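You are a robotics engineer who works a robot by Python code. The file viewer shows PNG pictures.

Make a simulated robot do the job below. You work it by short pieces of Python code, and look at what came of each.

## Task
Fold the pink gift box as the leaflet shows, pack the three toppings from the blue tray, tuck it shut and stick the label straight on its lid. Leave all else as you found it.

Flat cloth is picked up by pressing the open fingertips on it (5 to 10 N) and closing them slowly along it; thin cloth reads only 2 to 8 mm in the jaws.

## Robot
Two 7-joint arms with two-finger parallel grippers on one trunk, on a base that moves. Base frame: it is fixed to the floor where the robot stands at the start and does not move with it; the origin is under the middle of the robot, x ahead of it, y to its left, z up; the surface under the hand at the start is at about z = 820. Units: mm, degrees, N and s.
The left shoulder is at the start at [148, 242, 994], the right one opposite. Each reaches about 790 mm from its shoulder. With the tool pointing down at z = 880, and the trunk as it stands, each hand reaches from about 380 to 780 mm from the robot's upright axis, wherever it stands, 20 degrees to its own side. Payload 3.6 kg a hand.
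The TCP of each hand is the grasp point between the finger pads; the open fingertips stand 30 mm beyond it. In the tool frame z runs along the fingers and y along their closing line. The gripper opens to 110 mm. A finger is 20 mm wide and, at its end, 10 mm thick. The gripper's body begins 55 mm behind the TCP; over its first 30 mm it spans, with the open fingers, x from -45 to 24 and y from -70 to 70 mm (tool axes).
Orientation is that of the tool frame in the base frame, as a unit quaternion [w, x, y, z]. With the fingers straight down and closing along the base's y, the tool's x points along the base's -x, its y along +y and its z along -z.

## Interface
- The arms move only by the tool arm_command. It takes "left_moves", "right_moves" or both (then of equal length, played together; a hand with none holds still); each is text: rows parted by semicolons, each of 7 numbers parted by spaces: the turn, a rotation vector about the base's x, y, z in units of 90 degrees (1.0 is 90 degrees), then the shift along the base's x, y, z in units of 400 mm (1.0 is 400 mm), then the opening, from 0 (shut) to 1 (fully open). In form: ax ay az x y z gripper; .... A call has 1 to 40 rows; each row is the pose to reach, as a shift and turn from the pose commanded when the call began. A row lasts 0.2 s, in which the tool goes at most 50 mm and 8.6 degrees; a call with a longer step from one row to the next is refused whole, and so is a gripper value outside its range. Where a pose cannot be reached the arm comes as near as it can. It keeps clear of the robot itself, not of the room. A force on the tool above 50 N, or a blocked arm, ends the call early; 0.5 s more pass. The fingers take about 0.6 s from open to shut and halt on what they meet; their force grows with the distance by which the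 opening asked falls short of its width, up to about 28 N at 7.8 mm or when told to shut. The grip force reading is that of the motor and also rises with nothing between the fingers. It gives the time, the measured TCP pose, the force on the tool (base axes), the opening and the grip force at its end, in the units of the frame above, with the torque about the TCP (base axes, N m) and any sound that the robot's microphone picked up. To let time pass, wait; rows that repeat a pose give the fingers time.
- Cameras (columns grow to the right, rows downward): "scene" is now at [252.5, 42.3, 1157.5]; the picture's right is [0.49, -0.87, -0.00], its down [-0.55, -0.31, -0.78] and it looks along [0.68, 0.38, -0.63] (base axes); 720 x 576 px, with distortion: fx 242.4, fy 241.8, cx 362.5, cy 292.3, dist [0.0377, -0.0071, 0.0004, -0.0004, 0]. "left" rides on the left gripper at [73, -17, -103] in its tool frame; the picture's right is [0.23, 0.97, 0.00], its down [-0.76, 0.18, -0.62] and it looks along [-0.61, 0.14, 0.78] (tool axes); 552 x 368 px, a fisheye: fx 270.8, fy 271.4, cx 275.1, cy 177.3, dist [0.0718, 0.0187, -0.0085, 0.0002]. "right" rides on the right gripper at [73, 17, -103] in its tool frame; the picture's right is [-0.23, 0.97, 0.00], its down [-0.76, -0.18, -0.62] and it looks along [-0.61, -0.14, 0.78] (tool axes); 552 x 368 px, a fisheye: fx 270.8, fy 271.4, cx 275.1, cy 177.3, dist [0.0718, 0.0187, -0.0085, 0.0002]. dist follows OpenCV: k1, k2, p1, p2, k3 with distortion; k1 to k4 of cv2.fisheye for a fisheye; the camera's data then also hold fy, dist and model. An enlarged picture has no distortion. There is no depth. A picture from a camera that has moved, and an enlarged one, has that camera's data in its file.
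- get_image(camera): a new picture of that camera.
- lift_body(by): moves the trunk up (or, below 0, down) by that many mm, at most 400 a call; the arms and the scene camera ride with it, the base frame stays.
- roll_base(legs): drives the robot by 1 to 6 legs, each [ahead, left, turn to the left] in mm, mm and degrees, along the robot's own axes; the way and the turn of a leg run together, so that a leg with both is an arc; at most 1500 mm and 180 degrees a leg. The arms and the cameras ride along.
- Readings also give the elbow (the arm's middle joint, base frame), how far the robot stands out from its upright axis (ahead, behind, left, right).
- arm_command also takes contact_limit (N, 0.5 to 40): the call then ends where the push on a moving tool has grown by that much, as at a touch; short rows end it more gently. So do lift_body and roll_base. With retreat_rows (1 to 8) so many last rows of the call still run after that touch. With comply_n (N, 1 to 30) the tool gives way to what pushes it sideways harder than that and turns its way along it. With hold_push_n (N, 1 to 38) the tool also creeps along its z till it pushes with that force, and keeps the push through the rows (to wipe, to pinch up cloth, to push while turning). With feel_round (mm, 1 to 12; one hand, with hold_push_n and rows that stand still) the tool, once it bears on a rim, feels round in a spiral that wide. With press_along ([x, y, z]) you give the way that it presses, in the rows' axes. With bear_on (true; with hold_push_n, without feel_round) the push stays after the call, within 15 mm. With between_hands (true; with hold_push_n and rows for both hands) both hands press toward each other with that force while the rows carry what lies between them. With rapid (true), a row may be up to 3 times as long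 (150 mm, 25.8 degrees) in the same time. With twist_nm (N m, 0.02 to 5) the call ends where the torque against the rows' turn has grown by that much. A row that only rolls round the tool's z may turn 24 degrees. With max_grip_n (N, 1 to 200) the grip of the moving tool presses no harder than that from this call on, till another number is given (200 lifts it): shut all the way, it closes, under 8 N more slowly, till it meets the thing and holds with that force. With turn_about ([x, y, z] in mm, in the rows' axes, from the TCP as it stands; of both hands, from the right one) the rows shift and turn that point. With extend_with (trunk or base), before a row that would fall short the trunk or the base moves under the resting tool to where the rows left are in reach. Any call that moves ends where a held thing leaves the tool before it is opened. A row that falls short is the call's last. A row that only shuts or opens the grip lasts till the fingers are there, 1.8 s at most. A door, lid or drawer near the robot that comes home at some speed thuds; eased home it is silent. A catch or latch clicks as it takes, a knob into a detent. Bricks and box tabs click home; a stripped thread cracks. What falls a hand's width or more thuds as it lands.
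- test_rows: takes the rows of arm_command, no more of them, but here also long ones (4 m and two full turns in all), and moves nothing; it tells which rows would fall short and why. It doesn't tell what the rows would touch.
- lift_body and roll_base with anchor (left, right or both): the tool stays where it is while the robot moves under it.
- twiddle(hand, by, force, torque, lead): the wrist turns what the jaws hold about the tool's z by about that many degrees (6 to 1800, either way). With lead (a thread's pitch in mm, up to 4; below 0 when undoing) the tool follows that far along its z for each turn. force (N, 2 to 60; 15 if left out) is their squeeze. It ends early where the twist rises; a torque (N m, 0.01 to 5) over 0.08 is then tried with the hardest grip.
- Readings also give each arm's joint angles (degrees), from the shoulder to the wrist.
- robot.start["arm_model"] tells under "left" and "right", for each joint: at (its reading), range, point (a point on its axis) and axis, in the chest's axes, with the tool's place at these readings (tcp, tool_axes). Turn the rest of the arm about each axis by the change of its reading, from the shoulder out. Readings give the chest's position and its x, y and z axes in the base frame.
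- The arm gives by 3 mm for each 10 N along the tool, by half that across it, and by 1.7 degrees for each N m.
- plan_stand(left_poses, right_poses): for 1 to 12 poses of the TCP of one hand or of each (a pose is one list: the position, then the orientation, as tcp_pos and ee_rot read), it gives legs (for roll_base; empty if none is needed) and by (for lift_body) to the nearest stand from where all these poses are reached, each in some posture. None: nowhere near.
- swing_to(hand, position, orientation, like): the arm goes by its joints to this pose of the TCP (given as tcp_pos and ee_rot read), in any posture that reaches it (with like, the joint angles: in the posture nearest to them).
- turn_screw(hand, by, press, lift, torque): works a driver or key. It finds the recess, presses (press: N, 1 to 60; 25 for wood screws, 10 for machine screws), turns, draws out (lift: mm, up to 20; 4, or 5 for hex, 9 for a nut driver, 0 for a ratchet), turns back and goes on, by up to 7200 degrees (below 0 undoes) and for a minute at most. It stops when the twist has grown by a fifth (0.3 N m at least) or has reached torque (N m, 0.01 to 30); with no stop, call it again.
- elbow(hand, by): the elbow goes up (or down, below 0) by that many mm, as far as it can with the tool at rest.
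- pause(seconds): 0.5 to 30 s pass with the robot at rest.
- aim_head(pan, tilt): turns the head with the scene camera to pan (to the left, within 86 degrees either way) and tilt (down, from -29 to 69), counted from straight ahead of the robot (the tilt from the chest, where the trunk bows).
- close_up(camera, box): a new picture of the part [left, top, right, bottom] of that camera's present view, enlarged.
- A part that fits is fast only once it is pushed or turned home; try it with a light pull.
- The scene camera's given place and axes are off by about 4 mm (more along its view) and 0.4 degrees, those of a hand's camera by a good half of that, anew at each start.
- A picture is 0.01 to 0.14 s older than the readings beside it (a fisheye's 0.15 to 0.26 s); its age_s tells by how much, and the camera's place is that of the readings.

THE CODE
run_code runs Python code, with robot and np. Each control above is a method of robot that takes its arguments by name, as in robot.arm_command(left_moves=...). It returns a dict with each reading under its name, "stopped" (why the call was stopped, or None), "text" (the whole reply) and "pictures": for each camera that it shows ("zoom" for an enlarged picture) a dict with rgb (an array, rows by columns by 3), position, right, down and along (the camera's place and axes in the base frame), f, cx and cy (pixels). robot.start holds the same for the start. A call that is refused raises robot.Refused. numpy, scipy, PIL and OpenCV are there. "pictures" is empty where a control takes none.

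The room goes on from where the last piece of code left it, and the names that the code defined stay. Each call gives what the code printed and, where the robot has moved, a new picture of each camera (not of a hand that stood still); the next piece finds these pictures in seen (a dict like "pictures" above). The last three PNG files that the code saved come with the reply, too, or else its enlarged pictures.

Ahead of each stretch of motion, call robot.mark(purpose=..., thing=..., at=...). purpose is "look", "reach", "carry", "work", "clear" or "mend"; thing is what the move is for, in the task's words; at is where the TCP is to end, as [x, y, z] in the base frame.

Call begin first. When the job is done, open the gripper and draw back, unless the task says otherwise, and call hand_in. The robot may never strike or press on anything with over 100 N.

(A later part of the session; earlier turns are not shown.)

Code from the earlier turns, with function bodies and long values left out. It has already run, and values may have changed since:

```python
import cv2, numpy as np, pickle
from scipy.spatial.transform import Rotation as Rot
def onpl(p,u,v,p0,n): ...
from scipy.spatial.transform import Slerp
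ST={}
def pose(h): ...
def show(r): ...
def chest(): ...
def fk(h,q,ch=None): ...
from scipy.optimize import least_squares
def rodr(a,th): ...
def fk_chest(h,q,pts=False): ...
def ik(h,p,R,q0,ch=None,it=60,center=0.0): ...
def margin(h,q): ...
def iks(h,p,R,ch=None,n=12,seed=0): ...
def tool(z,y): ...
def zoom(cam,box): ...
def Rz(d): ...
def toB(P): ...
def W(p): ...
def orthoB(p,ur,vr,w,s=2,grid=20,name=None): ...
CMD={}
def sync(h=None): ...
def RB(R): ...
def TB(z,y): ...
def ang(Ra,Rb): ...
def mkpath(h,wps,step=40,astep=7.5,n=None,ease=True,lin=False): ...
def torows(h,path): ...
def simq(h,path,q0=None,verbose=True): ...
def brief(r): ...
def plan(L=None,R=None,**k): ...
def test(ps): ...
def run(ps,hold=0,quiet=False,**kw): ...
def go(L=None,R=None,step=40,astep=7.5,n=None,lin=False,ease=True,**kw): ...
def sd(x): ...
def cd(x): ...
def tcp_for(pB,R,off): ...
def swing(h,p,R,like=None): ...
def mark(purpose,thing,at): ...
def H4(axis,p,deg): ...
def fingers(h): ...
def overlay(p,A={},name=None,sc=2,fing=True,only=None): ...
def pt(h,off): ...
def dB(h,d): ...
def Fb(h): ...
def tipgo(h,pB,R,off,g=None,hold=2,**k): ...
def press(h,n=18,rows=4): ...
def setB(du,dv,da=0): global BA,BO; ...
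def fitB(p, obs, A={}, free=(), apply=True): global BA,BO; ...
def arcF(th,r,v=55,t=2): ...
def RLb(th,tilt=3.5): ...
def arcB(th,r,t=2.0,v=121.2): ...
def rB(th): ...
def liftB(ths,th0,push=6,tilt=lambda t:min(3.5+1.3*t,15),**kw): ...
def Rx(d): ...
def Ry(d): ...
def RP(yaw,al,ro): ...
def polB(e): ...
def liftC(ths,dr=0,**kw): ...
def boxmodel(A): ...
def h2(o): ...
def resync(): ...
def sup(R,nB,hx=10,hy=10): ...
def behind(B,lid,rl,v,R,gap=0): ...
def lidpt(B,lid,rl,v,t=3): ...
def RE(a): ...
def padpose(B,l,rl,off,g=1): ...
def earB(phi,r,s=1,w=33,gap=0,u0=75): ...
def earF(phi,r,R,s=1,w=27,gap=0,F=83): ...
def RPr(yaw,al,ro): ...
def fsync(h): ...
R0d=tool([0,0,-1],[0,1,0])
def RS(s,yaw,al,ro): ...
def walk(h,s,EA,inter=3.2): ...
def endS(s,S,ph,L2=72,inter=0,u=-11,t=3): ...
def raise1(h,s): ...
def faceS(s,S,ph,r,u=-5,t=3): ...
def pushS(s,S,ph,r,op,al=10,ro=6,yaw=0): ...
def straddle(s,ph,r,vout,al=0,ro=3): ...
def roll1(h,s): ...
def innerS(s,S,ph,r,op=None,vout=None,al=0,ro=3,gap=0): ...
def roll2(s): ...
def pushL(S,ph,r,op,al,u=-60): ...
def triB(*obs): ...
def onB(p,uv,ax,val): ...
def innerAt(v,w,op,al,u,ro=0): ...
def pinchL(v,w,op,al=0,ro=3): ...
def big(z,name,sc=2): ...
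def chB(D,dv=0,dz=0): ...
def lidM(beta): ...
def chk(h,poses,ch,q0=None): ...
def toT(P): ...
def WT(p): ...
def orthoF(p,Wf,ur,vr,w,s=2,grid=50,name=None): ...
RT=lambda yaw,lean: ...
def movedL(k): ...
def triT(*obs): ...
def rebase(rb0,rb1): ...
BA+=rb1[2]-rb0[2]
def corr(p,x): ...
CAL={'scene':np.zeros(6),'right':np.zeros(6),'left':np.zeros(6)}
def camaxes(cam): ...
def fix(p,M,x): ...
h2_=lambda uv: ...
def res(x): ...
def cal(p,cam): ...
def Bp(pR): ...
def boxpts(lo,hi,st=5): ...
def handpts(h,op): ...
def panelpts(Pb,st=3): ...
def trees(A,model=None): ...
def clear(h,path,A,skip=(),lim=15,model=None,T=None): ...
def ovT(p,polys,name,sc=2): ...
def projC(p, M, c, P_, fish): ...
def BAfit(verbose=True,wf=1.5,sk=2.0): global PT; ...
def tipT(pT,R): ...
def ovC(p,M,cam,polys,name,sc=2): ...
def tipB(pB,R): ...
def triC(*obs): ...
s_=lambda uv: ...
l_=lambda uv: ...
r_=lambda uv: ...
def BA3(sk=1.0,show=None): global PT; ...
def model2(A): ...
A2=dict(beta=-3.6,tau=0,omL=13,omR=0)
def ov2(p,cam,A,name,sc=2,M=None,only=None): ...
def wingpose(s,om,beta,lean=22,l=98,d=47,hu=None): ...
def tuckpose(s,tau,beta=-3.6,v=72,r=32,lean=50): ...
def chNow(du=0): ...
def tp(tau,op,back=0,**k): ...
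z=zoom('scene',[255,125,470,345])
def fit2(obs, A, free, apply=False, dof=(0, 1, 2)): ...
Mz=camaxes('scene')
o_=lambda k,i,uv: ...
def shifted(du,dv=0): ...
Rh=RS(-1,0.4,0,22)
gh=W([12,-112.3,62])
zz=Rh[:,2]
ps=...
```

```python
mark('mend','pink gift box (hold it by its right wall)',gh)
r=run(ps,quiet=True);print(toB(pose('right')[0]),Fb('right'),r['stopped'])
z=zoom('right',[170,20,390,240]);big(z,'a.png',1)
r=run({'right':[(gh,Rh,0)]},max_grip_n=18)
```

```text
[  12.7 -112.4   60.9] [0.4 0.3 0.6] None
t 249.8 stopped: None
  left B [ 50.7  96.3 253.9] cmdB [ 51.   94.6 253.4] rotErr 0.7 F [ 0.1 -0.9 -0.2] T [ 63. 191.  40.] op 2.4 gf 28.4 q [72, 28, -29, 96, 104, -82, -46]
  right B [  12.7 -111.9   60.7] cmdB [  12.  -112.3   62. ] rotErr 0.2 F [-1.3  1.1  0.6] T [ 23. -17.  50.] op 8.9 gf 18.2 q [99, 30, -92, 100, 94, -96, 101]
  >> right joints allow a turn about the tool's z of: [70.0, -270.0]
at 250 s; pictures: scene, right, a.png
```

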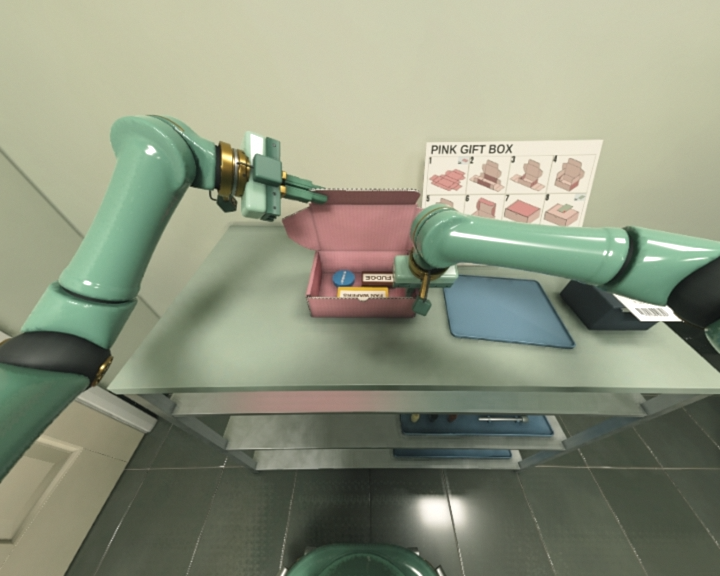

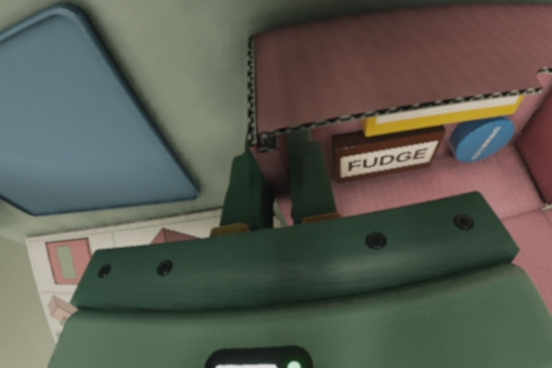

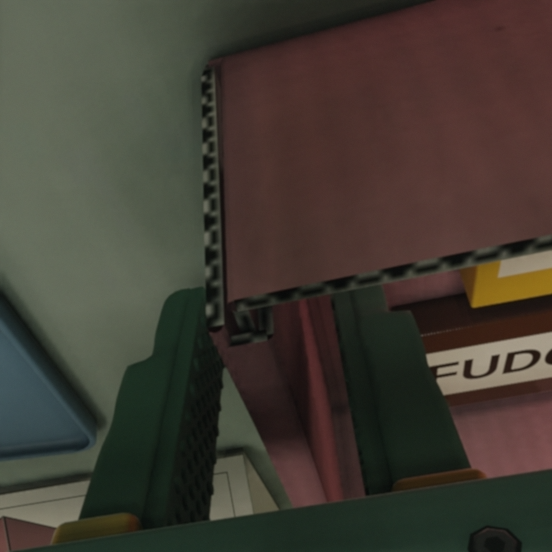

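```python
def tp2(tau,beta,op,back=0):
    p,R=Bp(tuckpose(1,tau,beta=beta,lean=55,v=70,r=32.5));return (p-back*R[:,2],R,op/110)
ks=np.linspace(0,1,10)[1:]
pathL=[tp2(49+56*k,-3.2*(1-k),0) for k in ks]
kk=np.clip(ks*1.3,0,1);kk=3*kk**2-2*kk**3
pathR=[(W([12-50*k,-112.3-0.6*k,62-1.6*k]),RS(-1,0.4*(1-k),0,22-1.5*k),0) for k in kk]
ps={'left':pathL,'right':pathR};test(ps)
clear('right',pathR[-1:],dict(beta=0,tau=105,omL=13),model=model2,lim=30,skip=('SR','IR'))
mark('work','pink gift box (fold the tuck flap)',pathL[-1][0])
r=run(ps,hold=1)
A2.update(beta=0,tau=105)
z=zoom('scene',[255,125,470,345]);ov2(z,'scene',A2,'a.png',2)
```

```text
left sim: err 0.0 minmargin 35 jump 14 [  42.   19.  -15.  106.   96.  -47. -131.] elbow [-305.  338.   27.]
right sim: err 0.0 minmargin 33 jump 2 [  98.   34.  -91.  111.   96. -101.  111.] elbow [-193. -388.  250.]
9 rows: every row is in reach
right clearance {('f+', 'base'): (25.8, 0), ('f+', 'F'): (24.4, 0), ('f+', 'table'): (28.8, 0), ('f-', 'base'): (25.8, 0), ('f-', 'F'): (24.4, 0), ('f-', 'table'): (28.8, 0)}
t 251.9 stopped: None
  left B [ 31.1  95.1 205.7] cmdB [ 30.5  94.6 206.1] rotErr 0.4 F [-1.4 -4.9  0.2] T [ -60.  133. -280.] op 2.5 gf 28.3 q [41, 17, -13, 107, 95, -50, -130]
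  right B [ -38.4 -112.1   60. ] cmdB [ -38.  -112.9   60.4] rotErr 0.2 F [2.8 5.  0.5] T [-82. 281. -90.] op 8.9 gf 18.7 q [101, 33, -94, 112, 96, -99, 111]
  >> left joints allow a turn about the tool's z of: [40.0, -360.0]
  >> right joints allow a turn about the tool's z of: [60.0, -280.0]
at 252 s; pictures: scene, right, left, a.png
```

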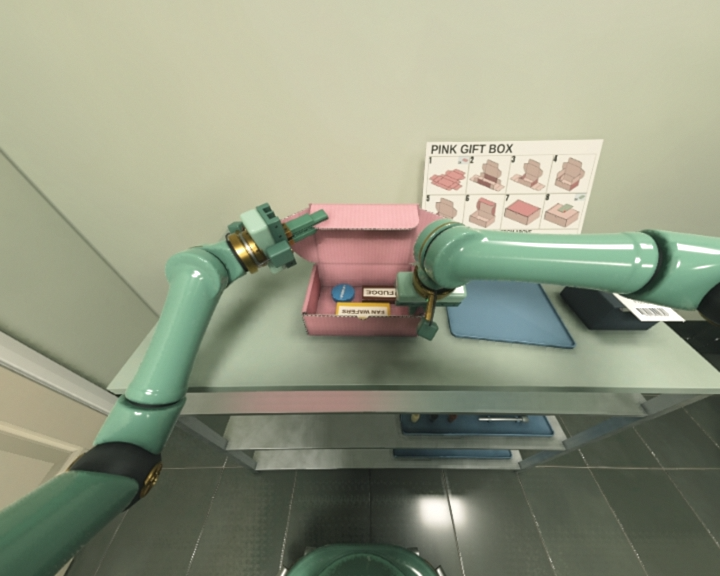

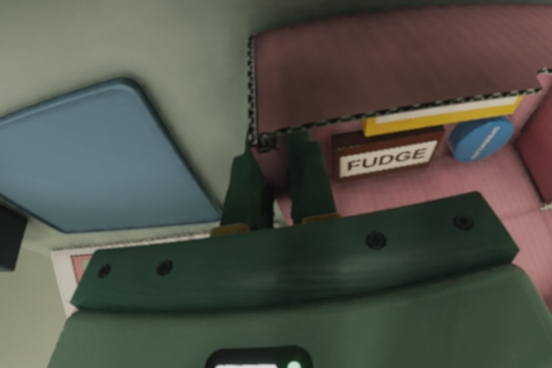

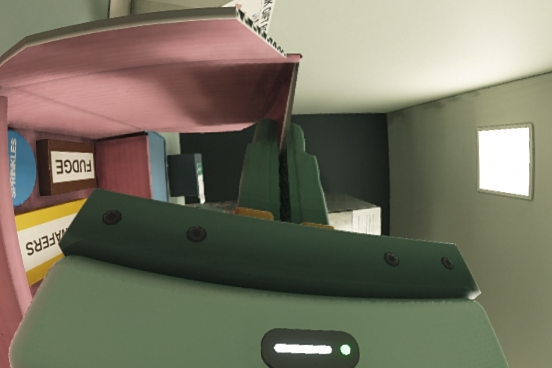

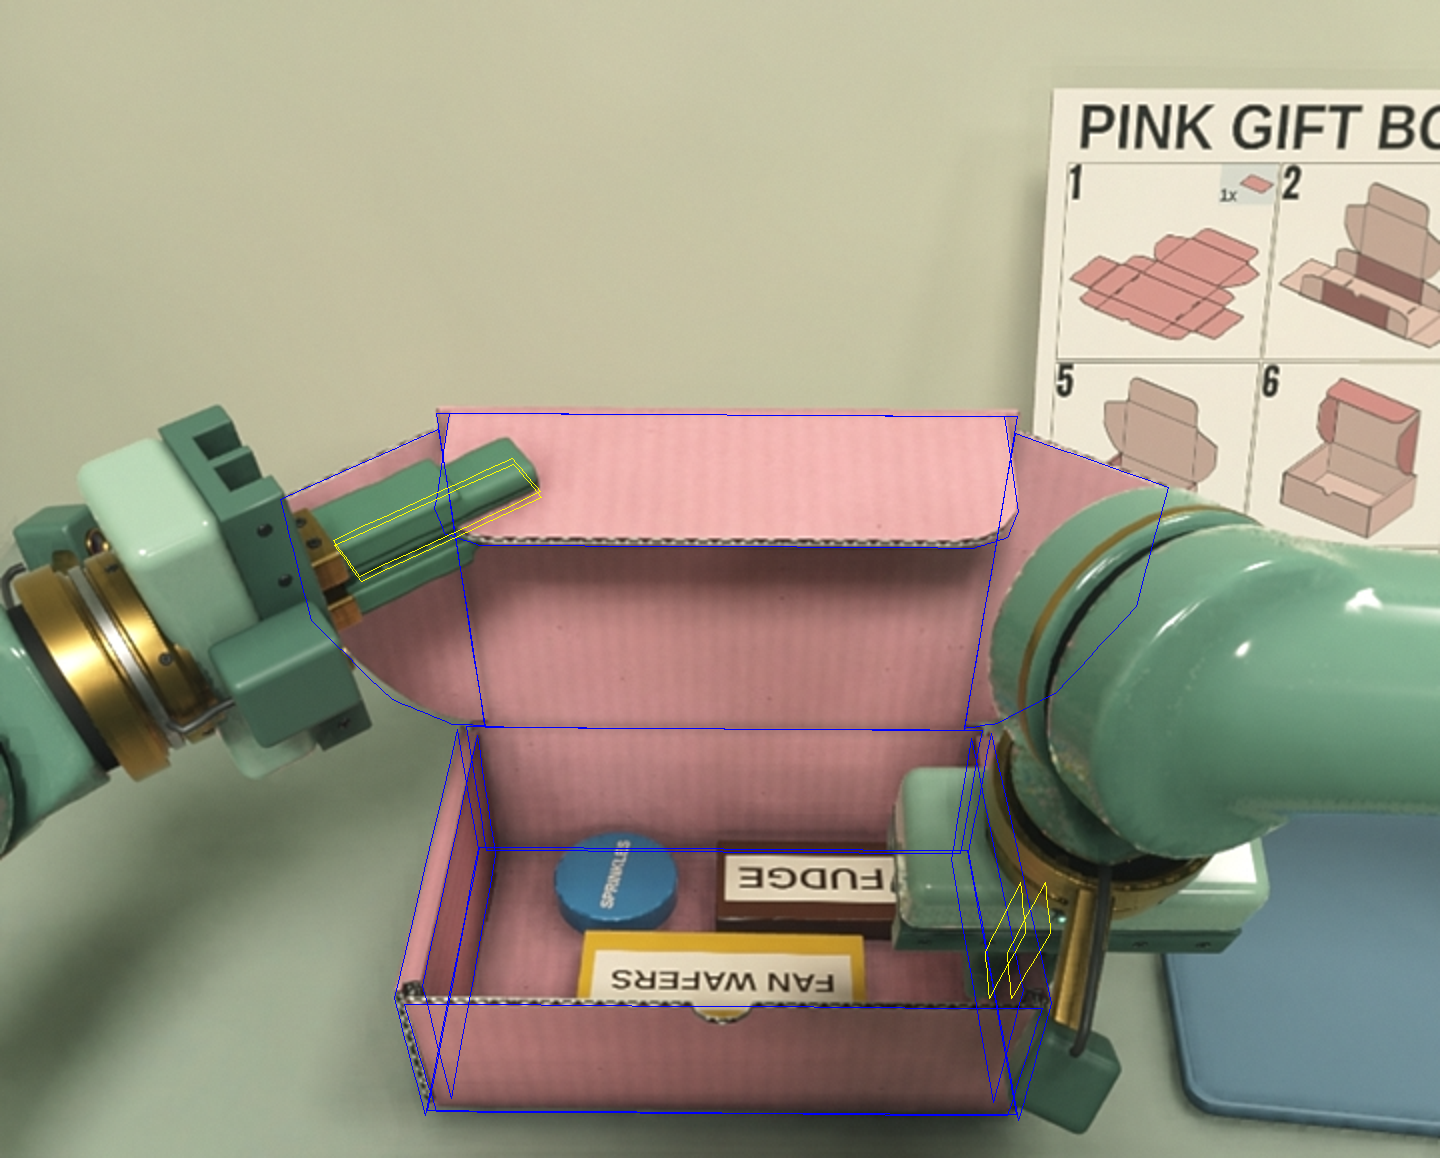

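```python
def wp(s,om,beta,op,back=0,**k):
    p,R=Bp(wingpose(s,om,beta,**k));return (p-back*R[:,2],R,op/110)
pre=[tp2(97.5,0,0),tp2(90,0,8),tp2(82.5,0,22),tp2(76,0,32)]
gR=CMD['right']
preR=[gR,gR,(gR[0],gR[1],14/110),(gR[0],gR[1],26/110)]
CMs=dict(CMD);CMD['left']=pre[-1];CMD['right']=preR[-1];zz=gR[1][:,2]
ps=plan(L=[tp2(72,0,34,48),(W([35,190,255]),Slerp([0,1],Rot.from_matrix([tp2(72,0,0)[1],wp(1,13,3,0)[1]]))(0.55).as_matrix(),0.34),wp(1,13,3,40,52)],
        R=[(gR[0]-50*zz,gR[1],0.25),(W([-30,-160,175]),RB(Rz(25)@Ry(-22)@R0d),0.3),(W([30,-190,235]),RB(Rz(65)@Ry(-22)@R0d),0.34),wp(-1,0,3,40,52)],step=40)
CMD.update(CMs)
ps={'left':pre+ps['left'],'right':preR+ps['right']}
Ax=dict(beta=4,tau=68,omL=13,omR=0);Tx=trees(Ax,model2)
clear('left',ps['left'][5:],Ax,T=Tx,lim=25);clear('right',ps['right'][5:],Ax,T=Tx,lim=25);test(ps)
```

```text
left clearance {('f+', 'tuck'): (22.3, 0), ('f-', 'tuck'): (15.9, 0)}
right clearance {('f+', 'SR'): (20.5, 0), ('f+', 'IR'): (11.8, 0), ('f-', 'SR'): (12.7, 0), ('f-', 'IR'): (20.3, 0)}
left sim: err 0.0 minmargin 28 jump 15 [ 107.   34.  -66.   73.  136. -117.    4.] elbow [-195.  393.  302.]
right sim: err 0.0 minmargin 23 jump 14 [ 108.   28.  -67.   60.  141. -124.  -11.] elbow [-182. -366.  310.]
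18 rows: every row is in reach
at 252 s; pictures: scene
```

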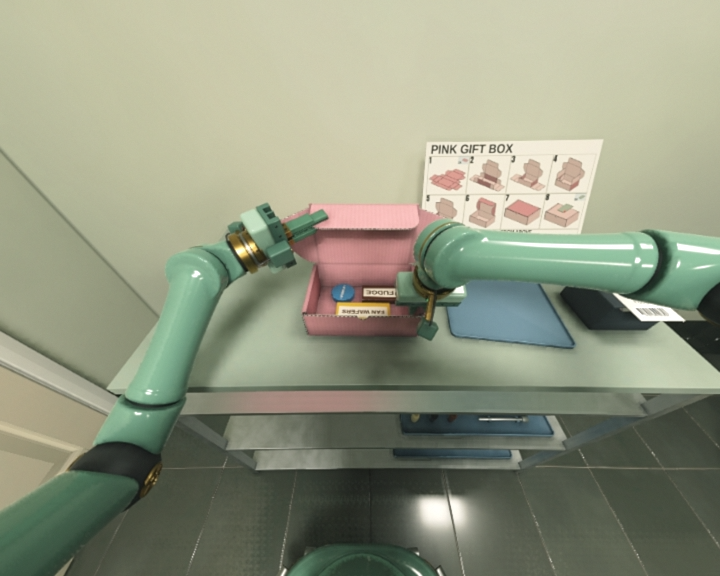

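```python
mark('reach','pink gift box (both wings of the lid)',wp(1,13,3,40)[0])
r=run(ps,hold=1,max_grip_n=200)
A2.update(beta=3,tau=68)
SG=zoom('scene',[255,135,470,345]);LG2=zoom('left',[150,0,400,235]);RG=zoom('right',[170,0,420,240]);MSG,MLG,MRG=camaxes('scene'),camaxes('left'),camaxes('right')
ov2(SG,'scene',A2,'a.png',2);ov2(LG2,'left',A2,'b.png',2);ov2(RG,'right',A2,'c.png',2)
```

```text
t 256.4 stopped: None
  left B [ 51.7 183.3 246.4] cmdB [ 51.9 181.7 246.9] rotErr 0.2 F [-0.3 -0.2 -0.5] T [20.  3.  0.] op 40.0 gf 0.1 q [104, 32, -60, 73, 134, -122, 7]
  right B [  70.2 -183.3  248.2] cmdB [  69.4 -183.7  247.8] rotErr 0.5 F [-0.1 -0.6  0.4] T [-14.  28. -60.] op 40.0 gf 0.1 q [107, 28, -65, 61, 140, -124, -11]
  >> left joints allow a turn about the tool's z of: [200.0, -200.0]
  >> right joints allow a turn about the tool's z of: [200.0, -180.0]
at 256 s; pictures: scene, right, left, a.png, b.png, c.png
```

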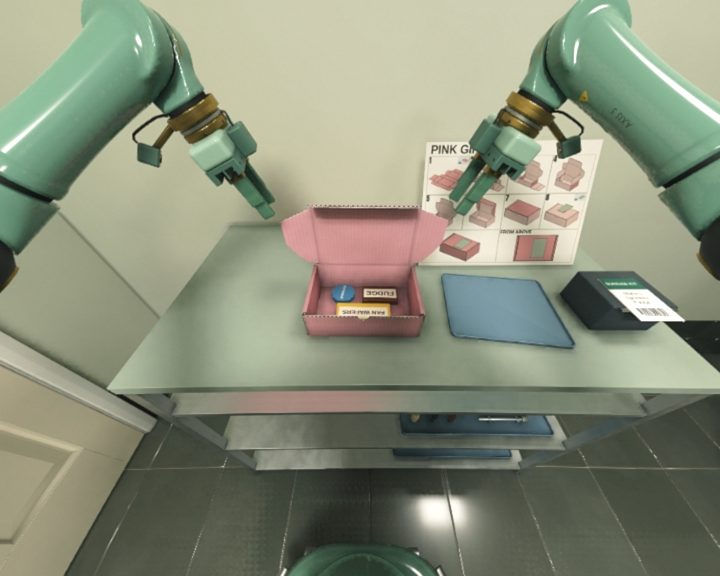

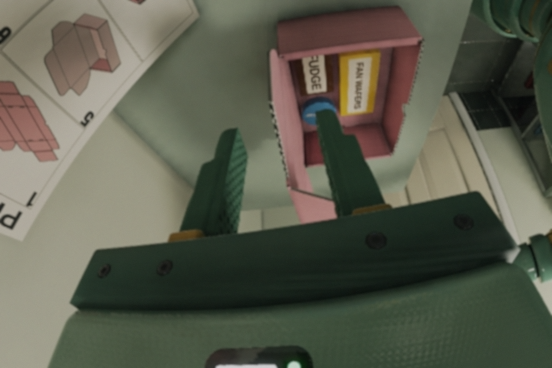

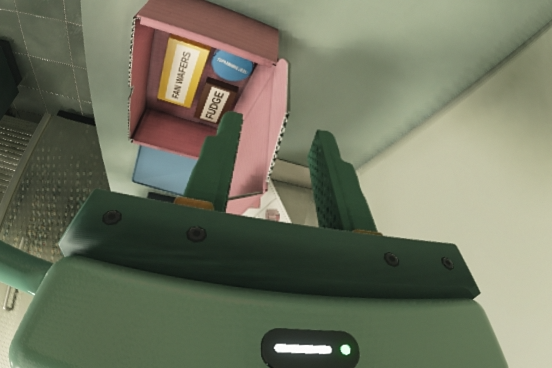

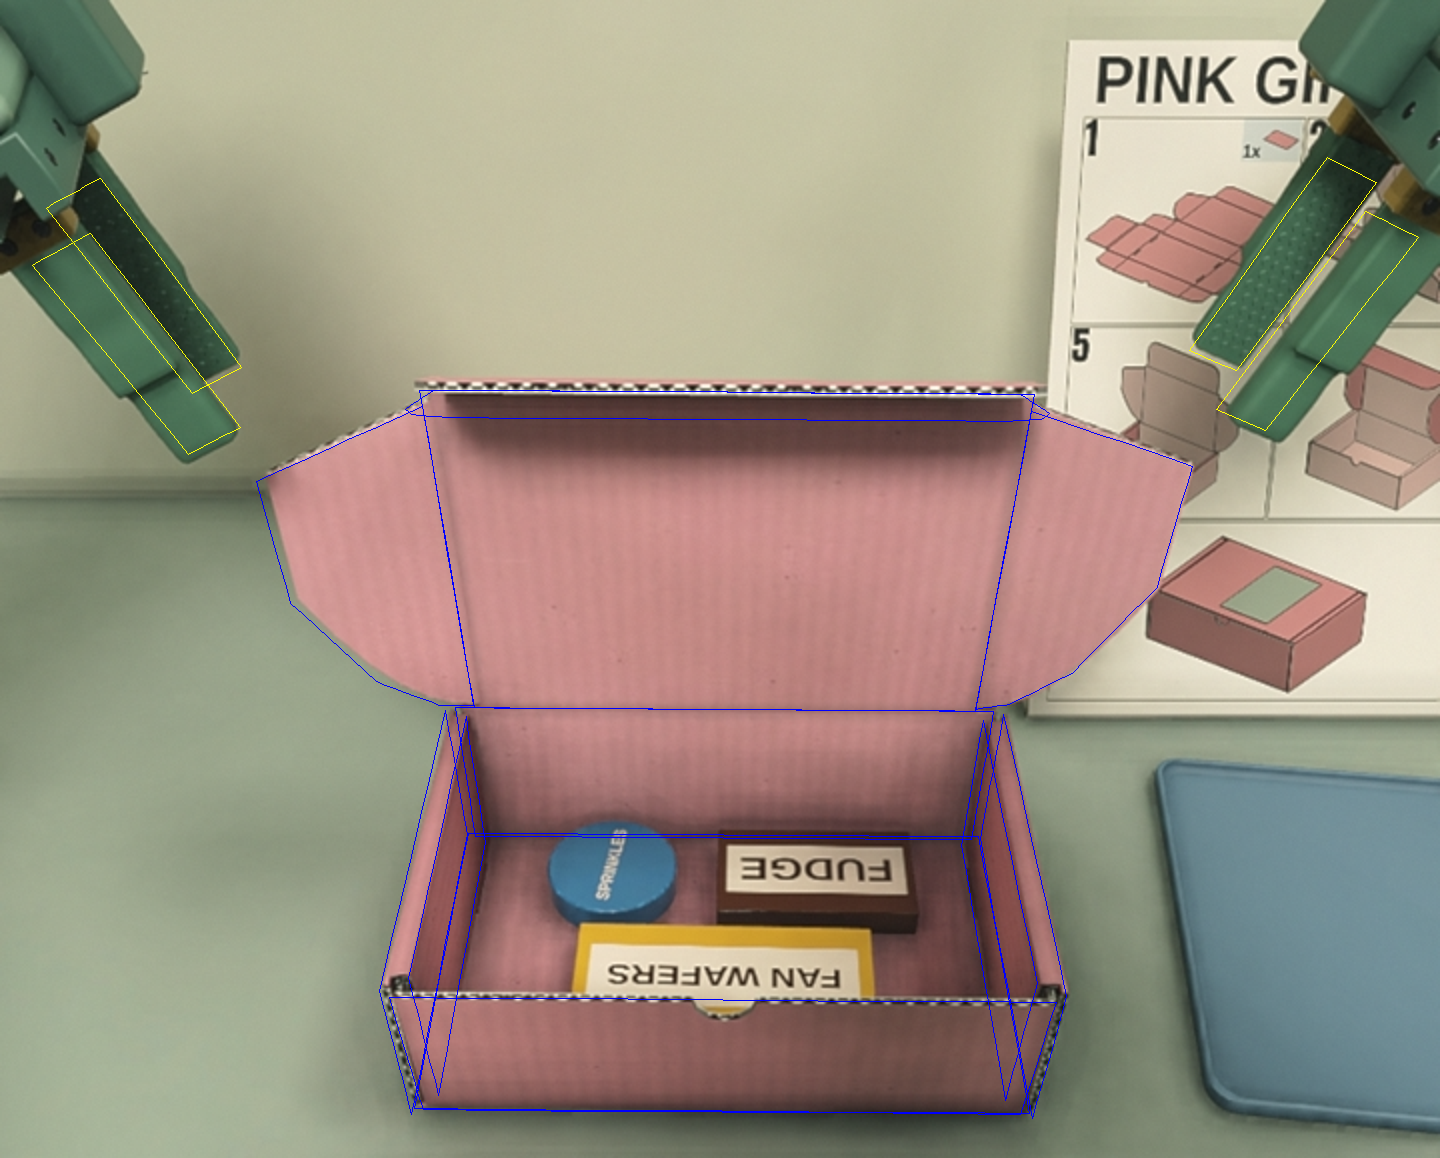

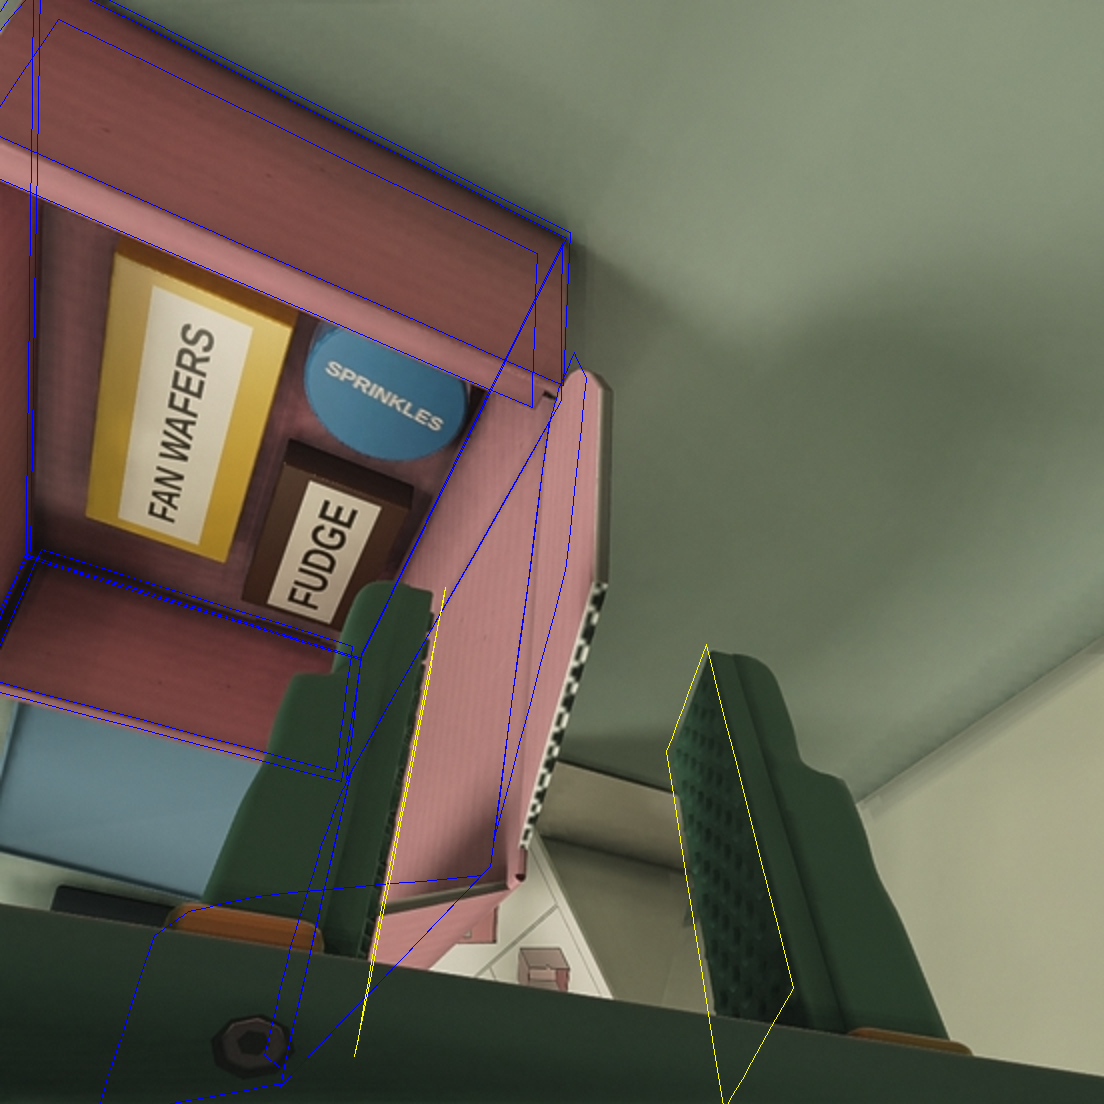

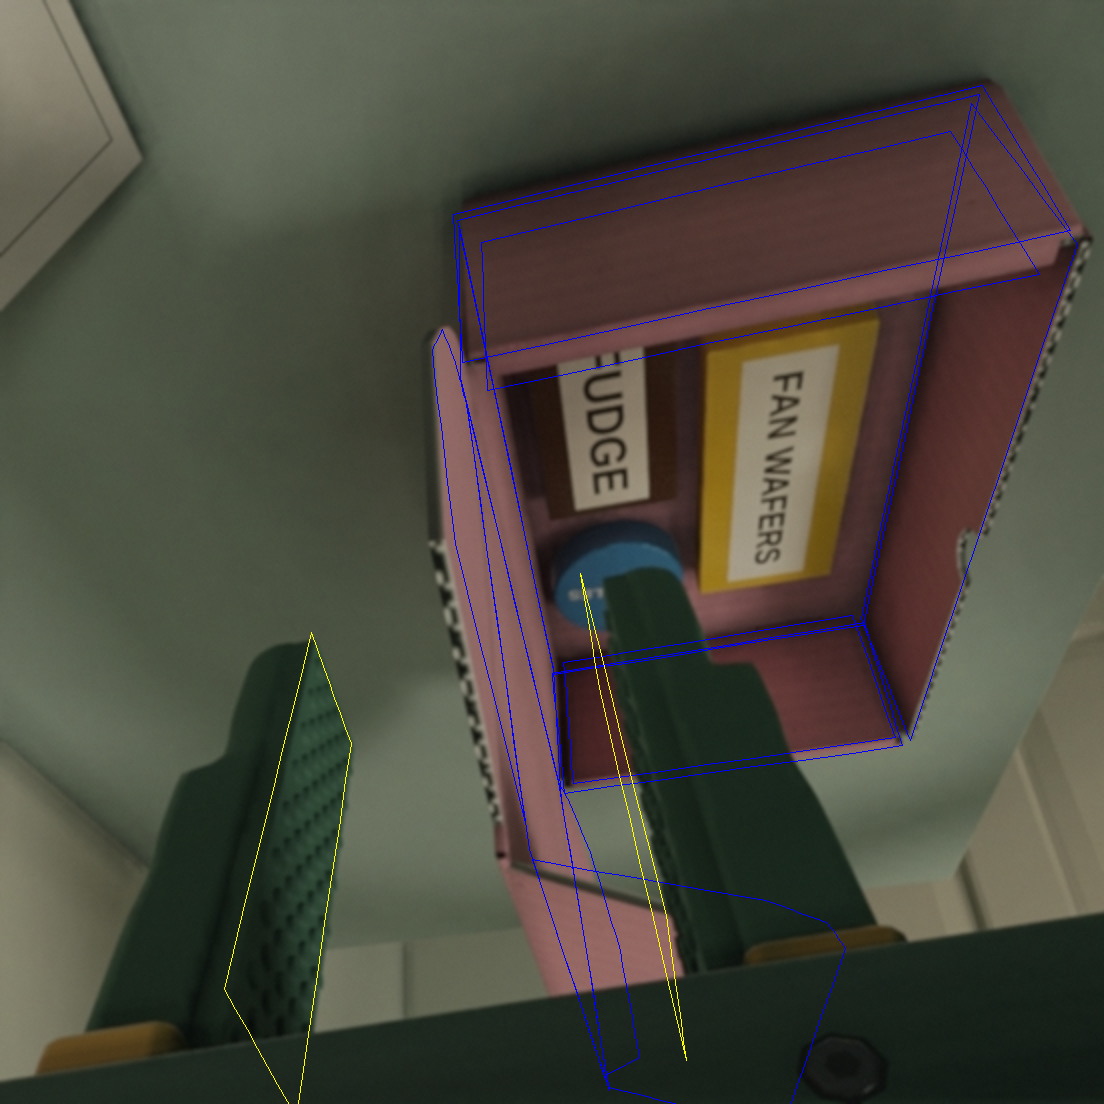

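```python
s_=lambda k,i,uv:(SG,MSG,'scene',k,i,uv);l_=lambda k,i,uv:(LG2,MLG,'left',k,i,uv);r_=lambda k,i,uv:(RG,MRG,'right',k,i,uv)
oS=[s_('SL',1,(383,990)),s_('SR',1,(1068,993)),s_('SL',2,(450,712)),s_('SR',2,(1007,715)),s_('WL',4,(263,474)),s_('WL',3,(297,598)),s_('WR',4,(1195,463)),s_('WR',3,(1158,585))]
oL=[l_('WL',4,(601,583)),l_('WL',3,(604,390)),l_('WL',5,(524,848)),l_('lid',2,(521,878)),l_('SL',2,(558,388)),l_('SL',3,(566,238))]
oR=[r_('WR',4,(436,543)),r_('WR',3,(433,338)),r_('WR',5,(498,820)),r_('lid',1,(501,855)),r_('SR',1,(1081,232)),r_('SR',2,(466,360)),r_('SR',0,(996,84))]
fit2(oS+oL,A2,['beta','omL','omR']);fit2(oS+oR,A2,['beta','omL','omR']);fit2(oS+oL+oR,A2,['beta','omL','omR'],apply=True)
def onplC(p,M,cam,uv,ax,val):
    n=np.eye(3)[ax];X0=toB(onpl(p,*h2_(uv),W(n*val),Rz(BA)@n));o=[i for i in range(3) if i!=ax]
    def mk(y): X=np.full(3,float(val));X[o]=y;return X
    return mk(least_squares(lambda y:projC(p,M,CAL[cam],W(mk(y)),cam!='scene')[0]-h2_(uv),X0[o]).x)
a,b=onplC(LG2,MLG,'left',(513,885),1,101),onplC(LG2,MLG,'left',(380,908),1,101);print(a,b,np.degrees(np.arctan2(a[0]-b[0],b[2]-a[2])))
a,b=onplC(RG,MRG,'right',(512,866),1,-101),onplC(RG,MRG,'right',(668,910),1,-101);print(a,b,np.degrees(np.arctan2(a[0]-b[0],b[2]-a[2])))
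print(A2)
```

```text
shift [ 0.2 -1.   0.2 -0. ] {'beta': 0.0, 'omL': 12.0, 'omR': 3.7} res [0, 1, 1, 1, -1, 0, -1, -1, 0, -2, -1, -1, -1, -1, 0, 1, -1, 3, -1, 1, -1, 1, 0, -1, 2, 0, 1, -2]
shift [-0.8 -0.8 -0.5 -0. ] {'beta': -0.0, 'omL': 15.5, 'omR': 1.2} res [-2, 1, 0, 4, 0, -1, 0, 1, 1, -1, 0, 1, 0, 0, 2, 1, 1, -1, -1, 3, 0, 2, 0, -2, -1, -2, 1, -2, -3, 0]
shift [-1.1 -0.6 -0.4 -0. ] {'beta': -0.1, 'omL': 12.3, 'omR': 1.4} res [-2, 1, 0, 4, -1, 0, 0, 1, 0, -2, -1, -1, -1, 0, 1, 1, -1, 4, -1, 1, -1, 2, -1, -1, 1, 0, 1, -1, 1, 0, -1, 4, 0, 3, 0, -2, -1, -2, 1, -1, -3, 0]
BO [644.1 181.6 820. ] BA -8.71
[ 79.3 101.  218.7] [ 50.4 101.  231. ] 66.93191466745577
[  77.1 -101.   220.1] [  46.3 -101.   234.3] 65.2858580227511
{'beta': -0.08588846122296465, 'tau': 68, 'omL': 12.342095816553238, 'omR': 1.3722061158254044}
at 256 s; pictures: none, as the robot has not moved
```

```python
A2.update(beta=0,tau=66,omL=12,omR=1.5)
for (l,d,lean) in((98,47,22),(96,49,24),(94,49,27)):
    print(l,d,lean)
    for om,be in((80,0),(97,0),(97,55)):
        clear('left',[wp(1,om,be,2.5,l=l,d=d,lean=lean)],dict(beta=be,tau=66,omL=om,omR=om),model=model2,skip=('WL',),lim=30)
```

```text
98 47 22
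left clearance {('f+', 'tuck'): (23.2, 0), ('f-', 'tuck'): (11.9, 0), ('palm', 'tuck'): (14.1, 0)}
left clearance {('f+', 'tuck'): (9.9, 0), ('f-', 'tuck'): (3.8, 0), ('palm', 'tuck'): (8.9, 0)}
left clearance {('f+', 'F'): (17.8, 0), ('f+', 'tuck'): (9.9, 0), ('f+', 'SL'): (10.9, 0), ('f+', 'IL'): (7.0, 0), ('f-', 'F'): (19.9, 0), ('f-', 'tuck'): (3.8, 0), ('f-', 'SL'): (22.0, 0), ('f-', 'IL'): (13.2, 0), ('palm', 'tuck'): (8.9, 0), ('cam', 'table'): (17.7, 0)}
96 49 24
left clearance {('f+', 'tuck'): (26.6, 0), ('f-', 'tuck'): (16.9, 0), ('palm', 'tuck'): (13.9, 0)}
left clearance {('f+', 'tuck'): (14.6, 0), ('f-', 'tuck'): (8.9, 0), ('palm', 'tuck'): (8.2, 0)}
left clearance {('f+', 'F'): (13.5, 0), ('f+', 'tuck'): (14.6, 0), ('f+', 'SL'): (8.7, 0), ('f+', 'IL'): (4.2, 0), ('f-', 'F'): (15.6, 0), ('f-', 'tuck'): (8.9, 0), ('f-', 'SL'): (21.2, 0), ('f-', 'IL'): (12.0, 0), ('palm', 'tuck'): (8.2, 0), ('cam', 'table'): (10.0, 0)}
94 49 27
left clearance {('f+', 'tuck'): (29.7, 0), ('f-', 'tuck'): (21.4, 0), ('palm', 'tuck'): (13.7, 0)}
left clearance {('f+', 'tuck'): (18.8, 0), ('f-', 'tuck'): (13.5, 0), ('palm', 'tuck'): (7.5, 0)}
left clearance {('f+', 'F'): (10.2, 0), ('f+', 'tuck'): (18.8, 0), ('f+', 'SL'): (6.4, 0), ('f+', 'IL'): (3.1, 0), ('f-', 'F'): (12.2, 0), ('f-', 'tuck'): (13.5, 0), ('f-', 'SL'): (20.9, 0), ('f-', 'IL'): (11.5, 0), ('palm', 'tuck'): (7.5, 0), ('cam', 'table'): (1.7, 0)}
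at 256 s; pictures: none, as the robot has not moved
```

```python
GK=dict(l=97,d=48,lean=23)
OFFW={1:np.array([1.0,0,0]),-1:np.array([-0.5,0,0])}
def wq(s,om,beta,op,back=0,**k):
    p,R,g=wp(s,om,beta,op,back,**dict(GK,**k));return (p+Rz(BA)@OFFW[s],R,g)
ps=plan(L=[wq(1,12,0,34,30),wq(1,12,0,26)],R=[wq(-1,1.5,0,34,30),wq(-1,1.5,0,26)],step=22)
mark('reach','pink gift box (both wings of the lid)',ps['left'][-1][0])
r=run(ps,hold=1)
zl=zoom('left',[170,0,390,230]);zr=zoom('right',[170,0,390,230]);ov2(zl,'left',A2,'a.png',1,only=['WL','lid']);ov2(zr,'right',A2,'b.png',1,only=['WR','lid'])
```

```text
t 257.6 stopped: None
  left B [ 67.6 165.4 199.1] cmdB [ 67.1 164.4 198.6] rotErr 0.1 F [0.1 0.8 0. ] T [  0.   0. -20.] op 26.1 gf 0.0 q [98, 28, -60, 68, 130, -119, 1]
  right B [  77.  -165.8  197.7] cmdB [  76.4 -165.7  198.6] rotErr 0.2 F [-0.1  0.3  0.7] T [ 16. -38.   0.] op 26.0 gf 0.0 q [102, 27, -65, 61, 136, -119, -12]
  >> left joints allow a turn about the tool's z of: [200.0, -200.0]
  >> right joints allow a turn about the tool's z of: [210.0, -180.0]
at 258 s; pictures: scene, right, left, a.png, b.png
```

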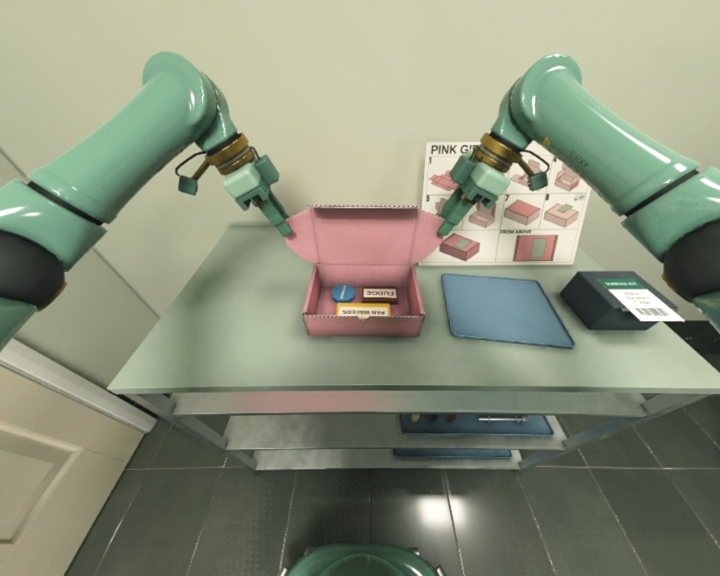

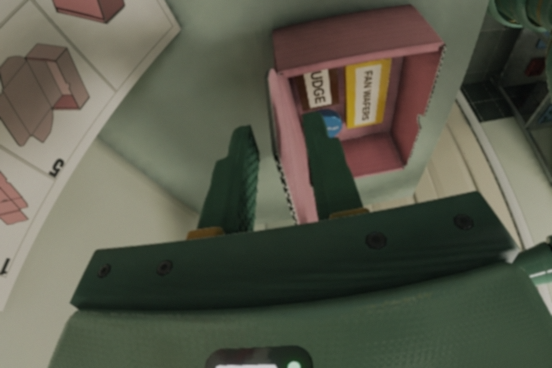

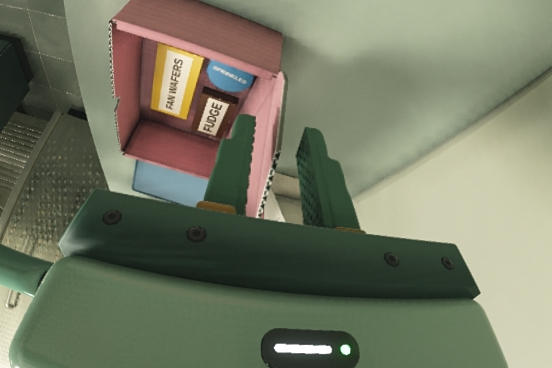

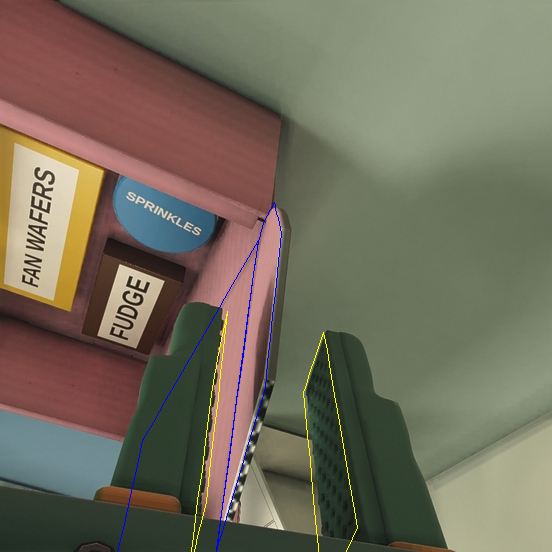

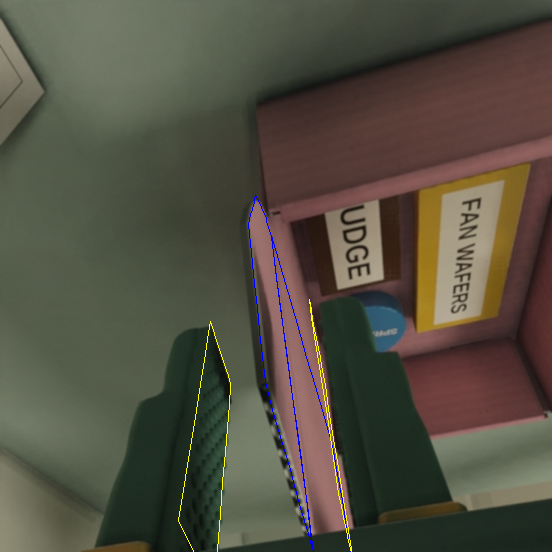

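```python
mark('work','pink gift box (fold both wings in)',wq(1,97,0,0)[0])
r=run({'left':[wq(1,12,0,0)],'right':[wq(-1,1.5,0,0)]},max_grip_n=20,quiet=True);print(ST['left_opening'],ST['right_opening'],Fb('left'),Fb('right'))
ks=np.linspace(0,1,14)[1:]
ps={'left':[wq(1,12+85*k,0,0) for k in ks],'right':[wq(-1,1.5+95.5*k,0,0) for k in ks]}
ps2={'left':ps['left']+[wq(1,97,b,0) for b in np.linspace(0,52,9)[1:]],'right':ps['right']+[wq(-1,97,b,0) for b in np.linspace(0,52,9)[1:]]};test(ps2)
r=run(ps,hold=1)
A2.update(omL=97,omR=97)
z=zoom('scene',[255,135,470,345]);ov2(z,'scene',A2,'a.png',2)
zl=zoom('left',[170,0,390,230]);zr=zoom('right',[170,0,390,230]);big(zl,'b.png');big(zr,'c.png')
```

```text
2.1 2.0 [ 2.1 -0.3  1.6] [-0.9  0.3  1.3]
left sim: err 0.0 minmargin 12 jump 17 [  78.   31.  -92.  131.   34. -129.  142.] elbow [-217.  378.  152.]
right sim: err 0.0 minmargin 11 jump 17 [  78.   31.  -93.  132.   36. -131.  144.] elbow [-210. -378.  152.]
21 rows: every row is in reach
t 262.4 stopped: None
  left B [ 19.9 100.2 197.3] cmdB [ 20.2  98.7 198.6] rotErr 0.1 F [-1.  -2.9  3.9] T [ -18.  -13. -230.] op 2.2 gf 17.3 q [114, 25, -86, 94, 114, -112, 112]
  right B [ 19.4 -98.7 198. ] cmdB [ 18.7 -98.7 198.6] rotErr 0.4 F [-1.   3.   0.1] T [105. -24. 280.] op 2.4 gf 18.0 q [118, 26, -92, 95, 115, -106, 110]
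  >> left joints allow a turn about the tool's z of: [300.0, -90.0]
  >> right joints allow a turn about the tool's z of: [90.0, -310.0]
at 262 s; pictures: scene, right, left, a.png, b.png, c.png
```

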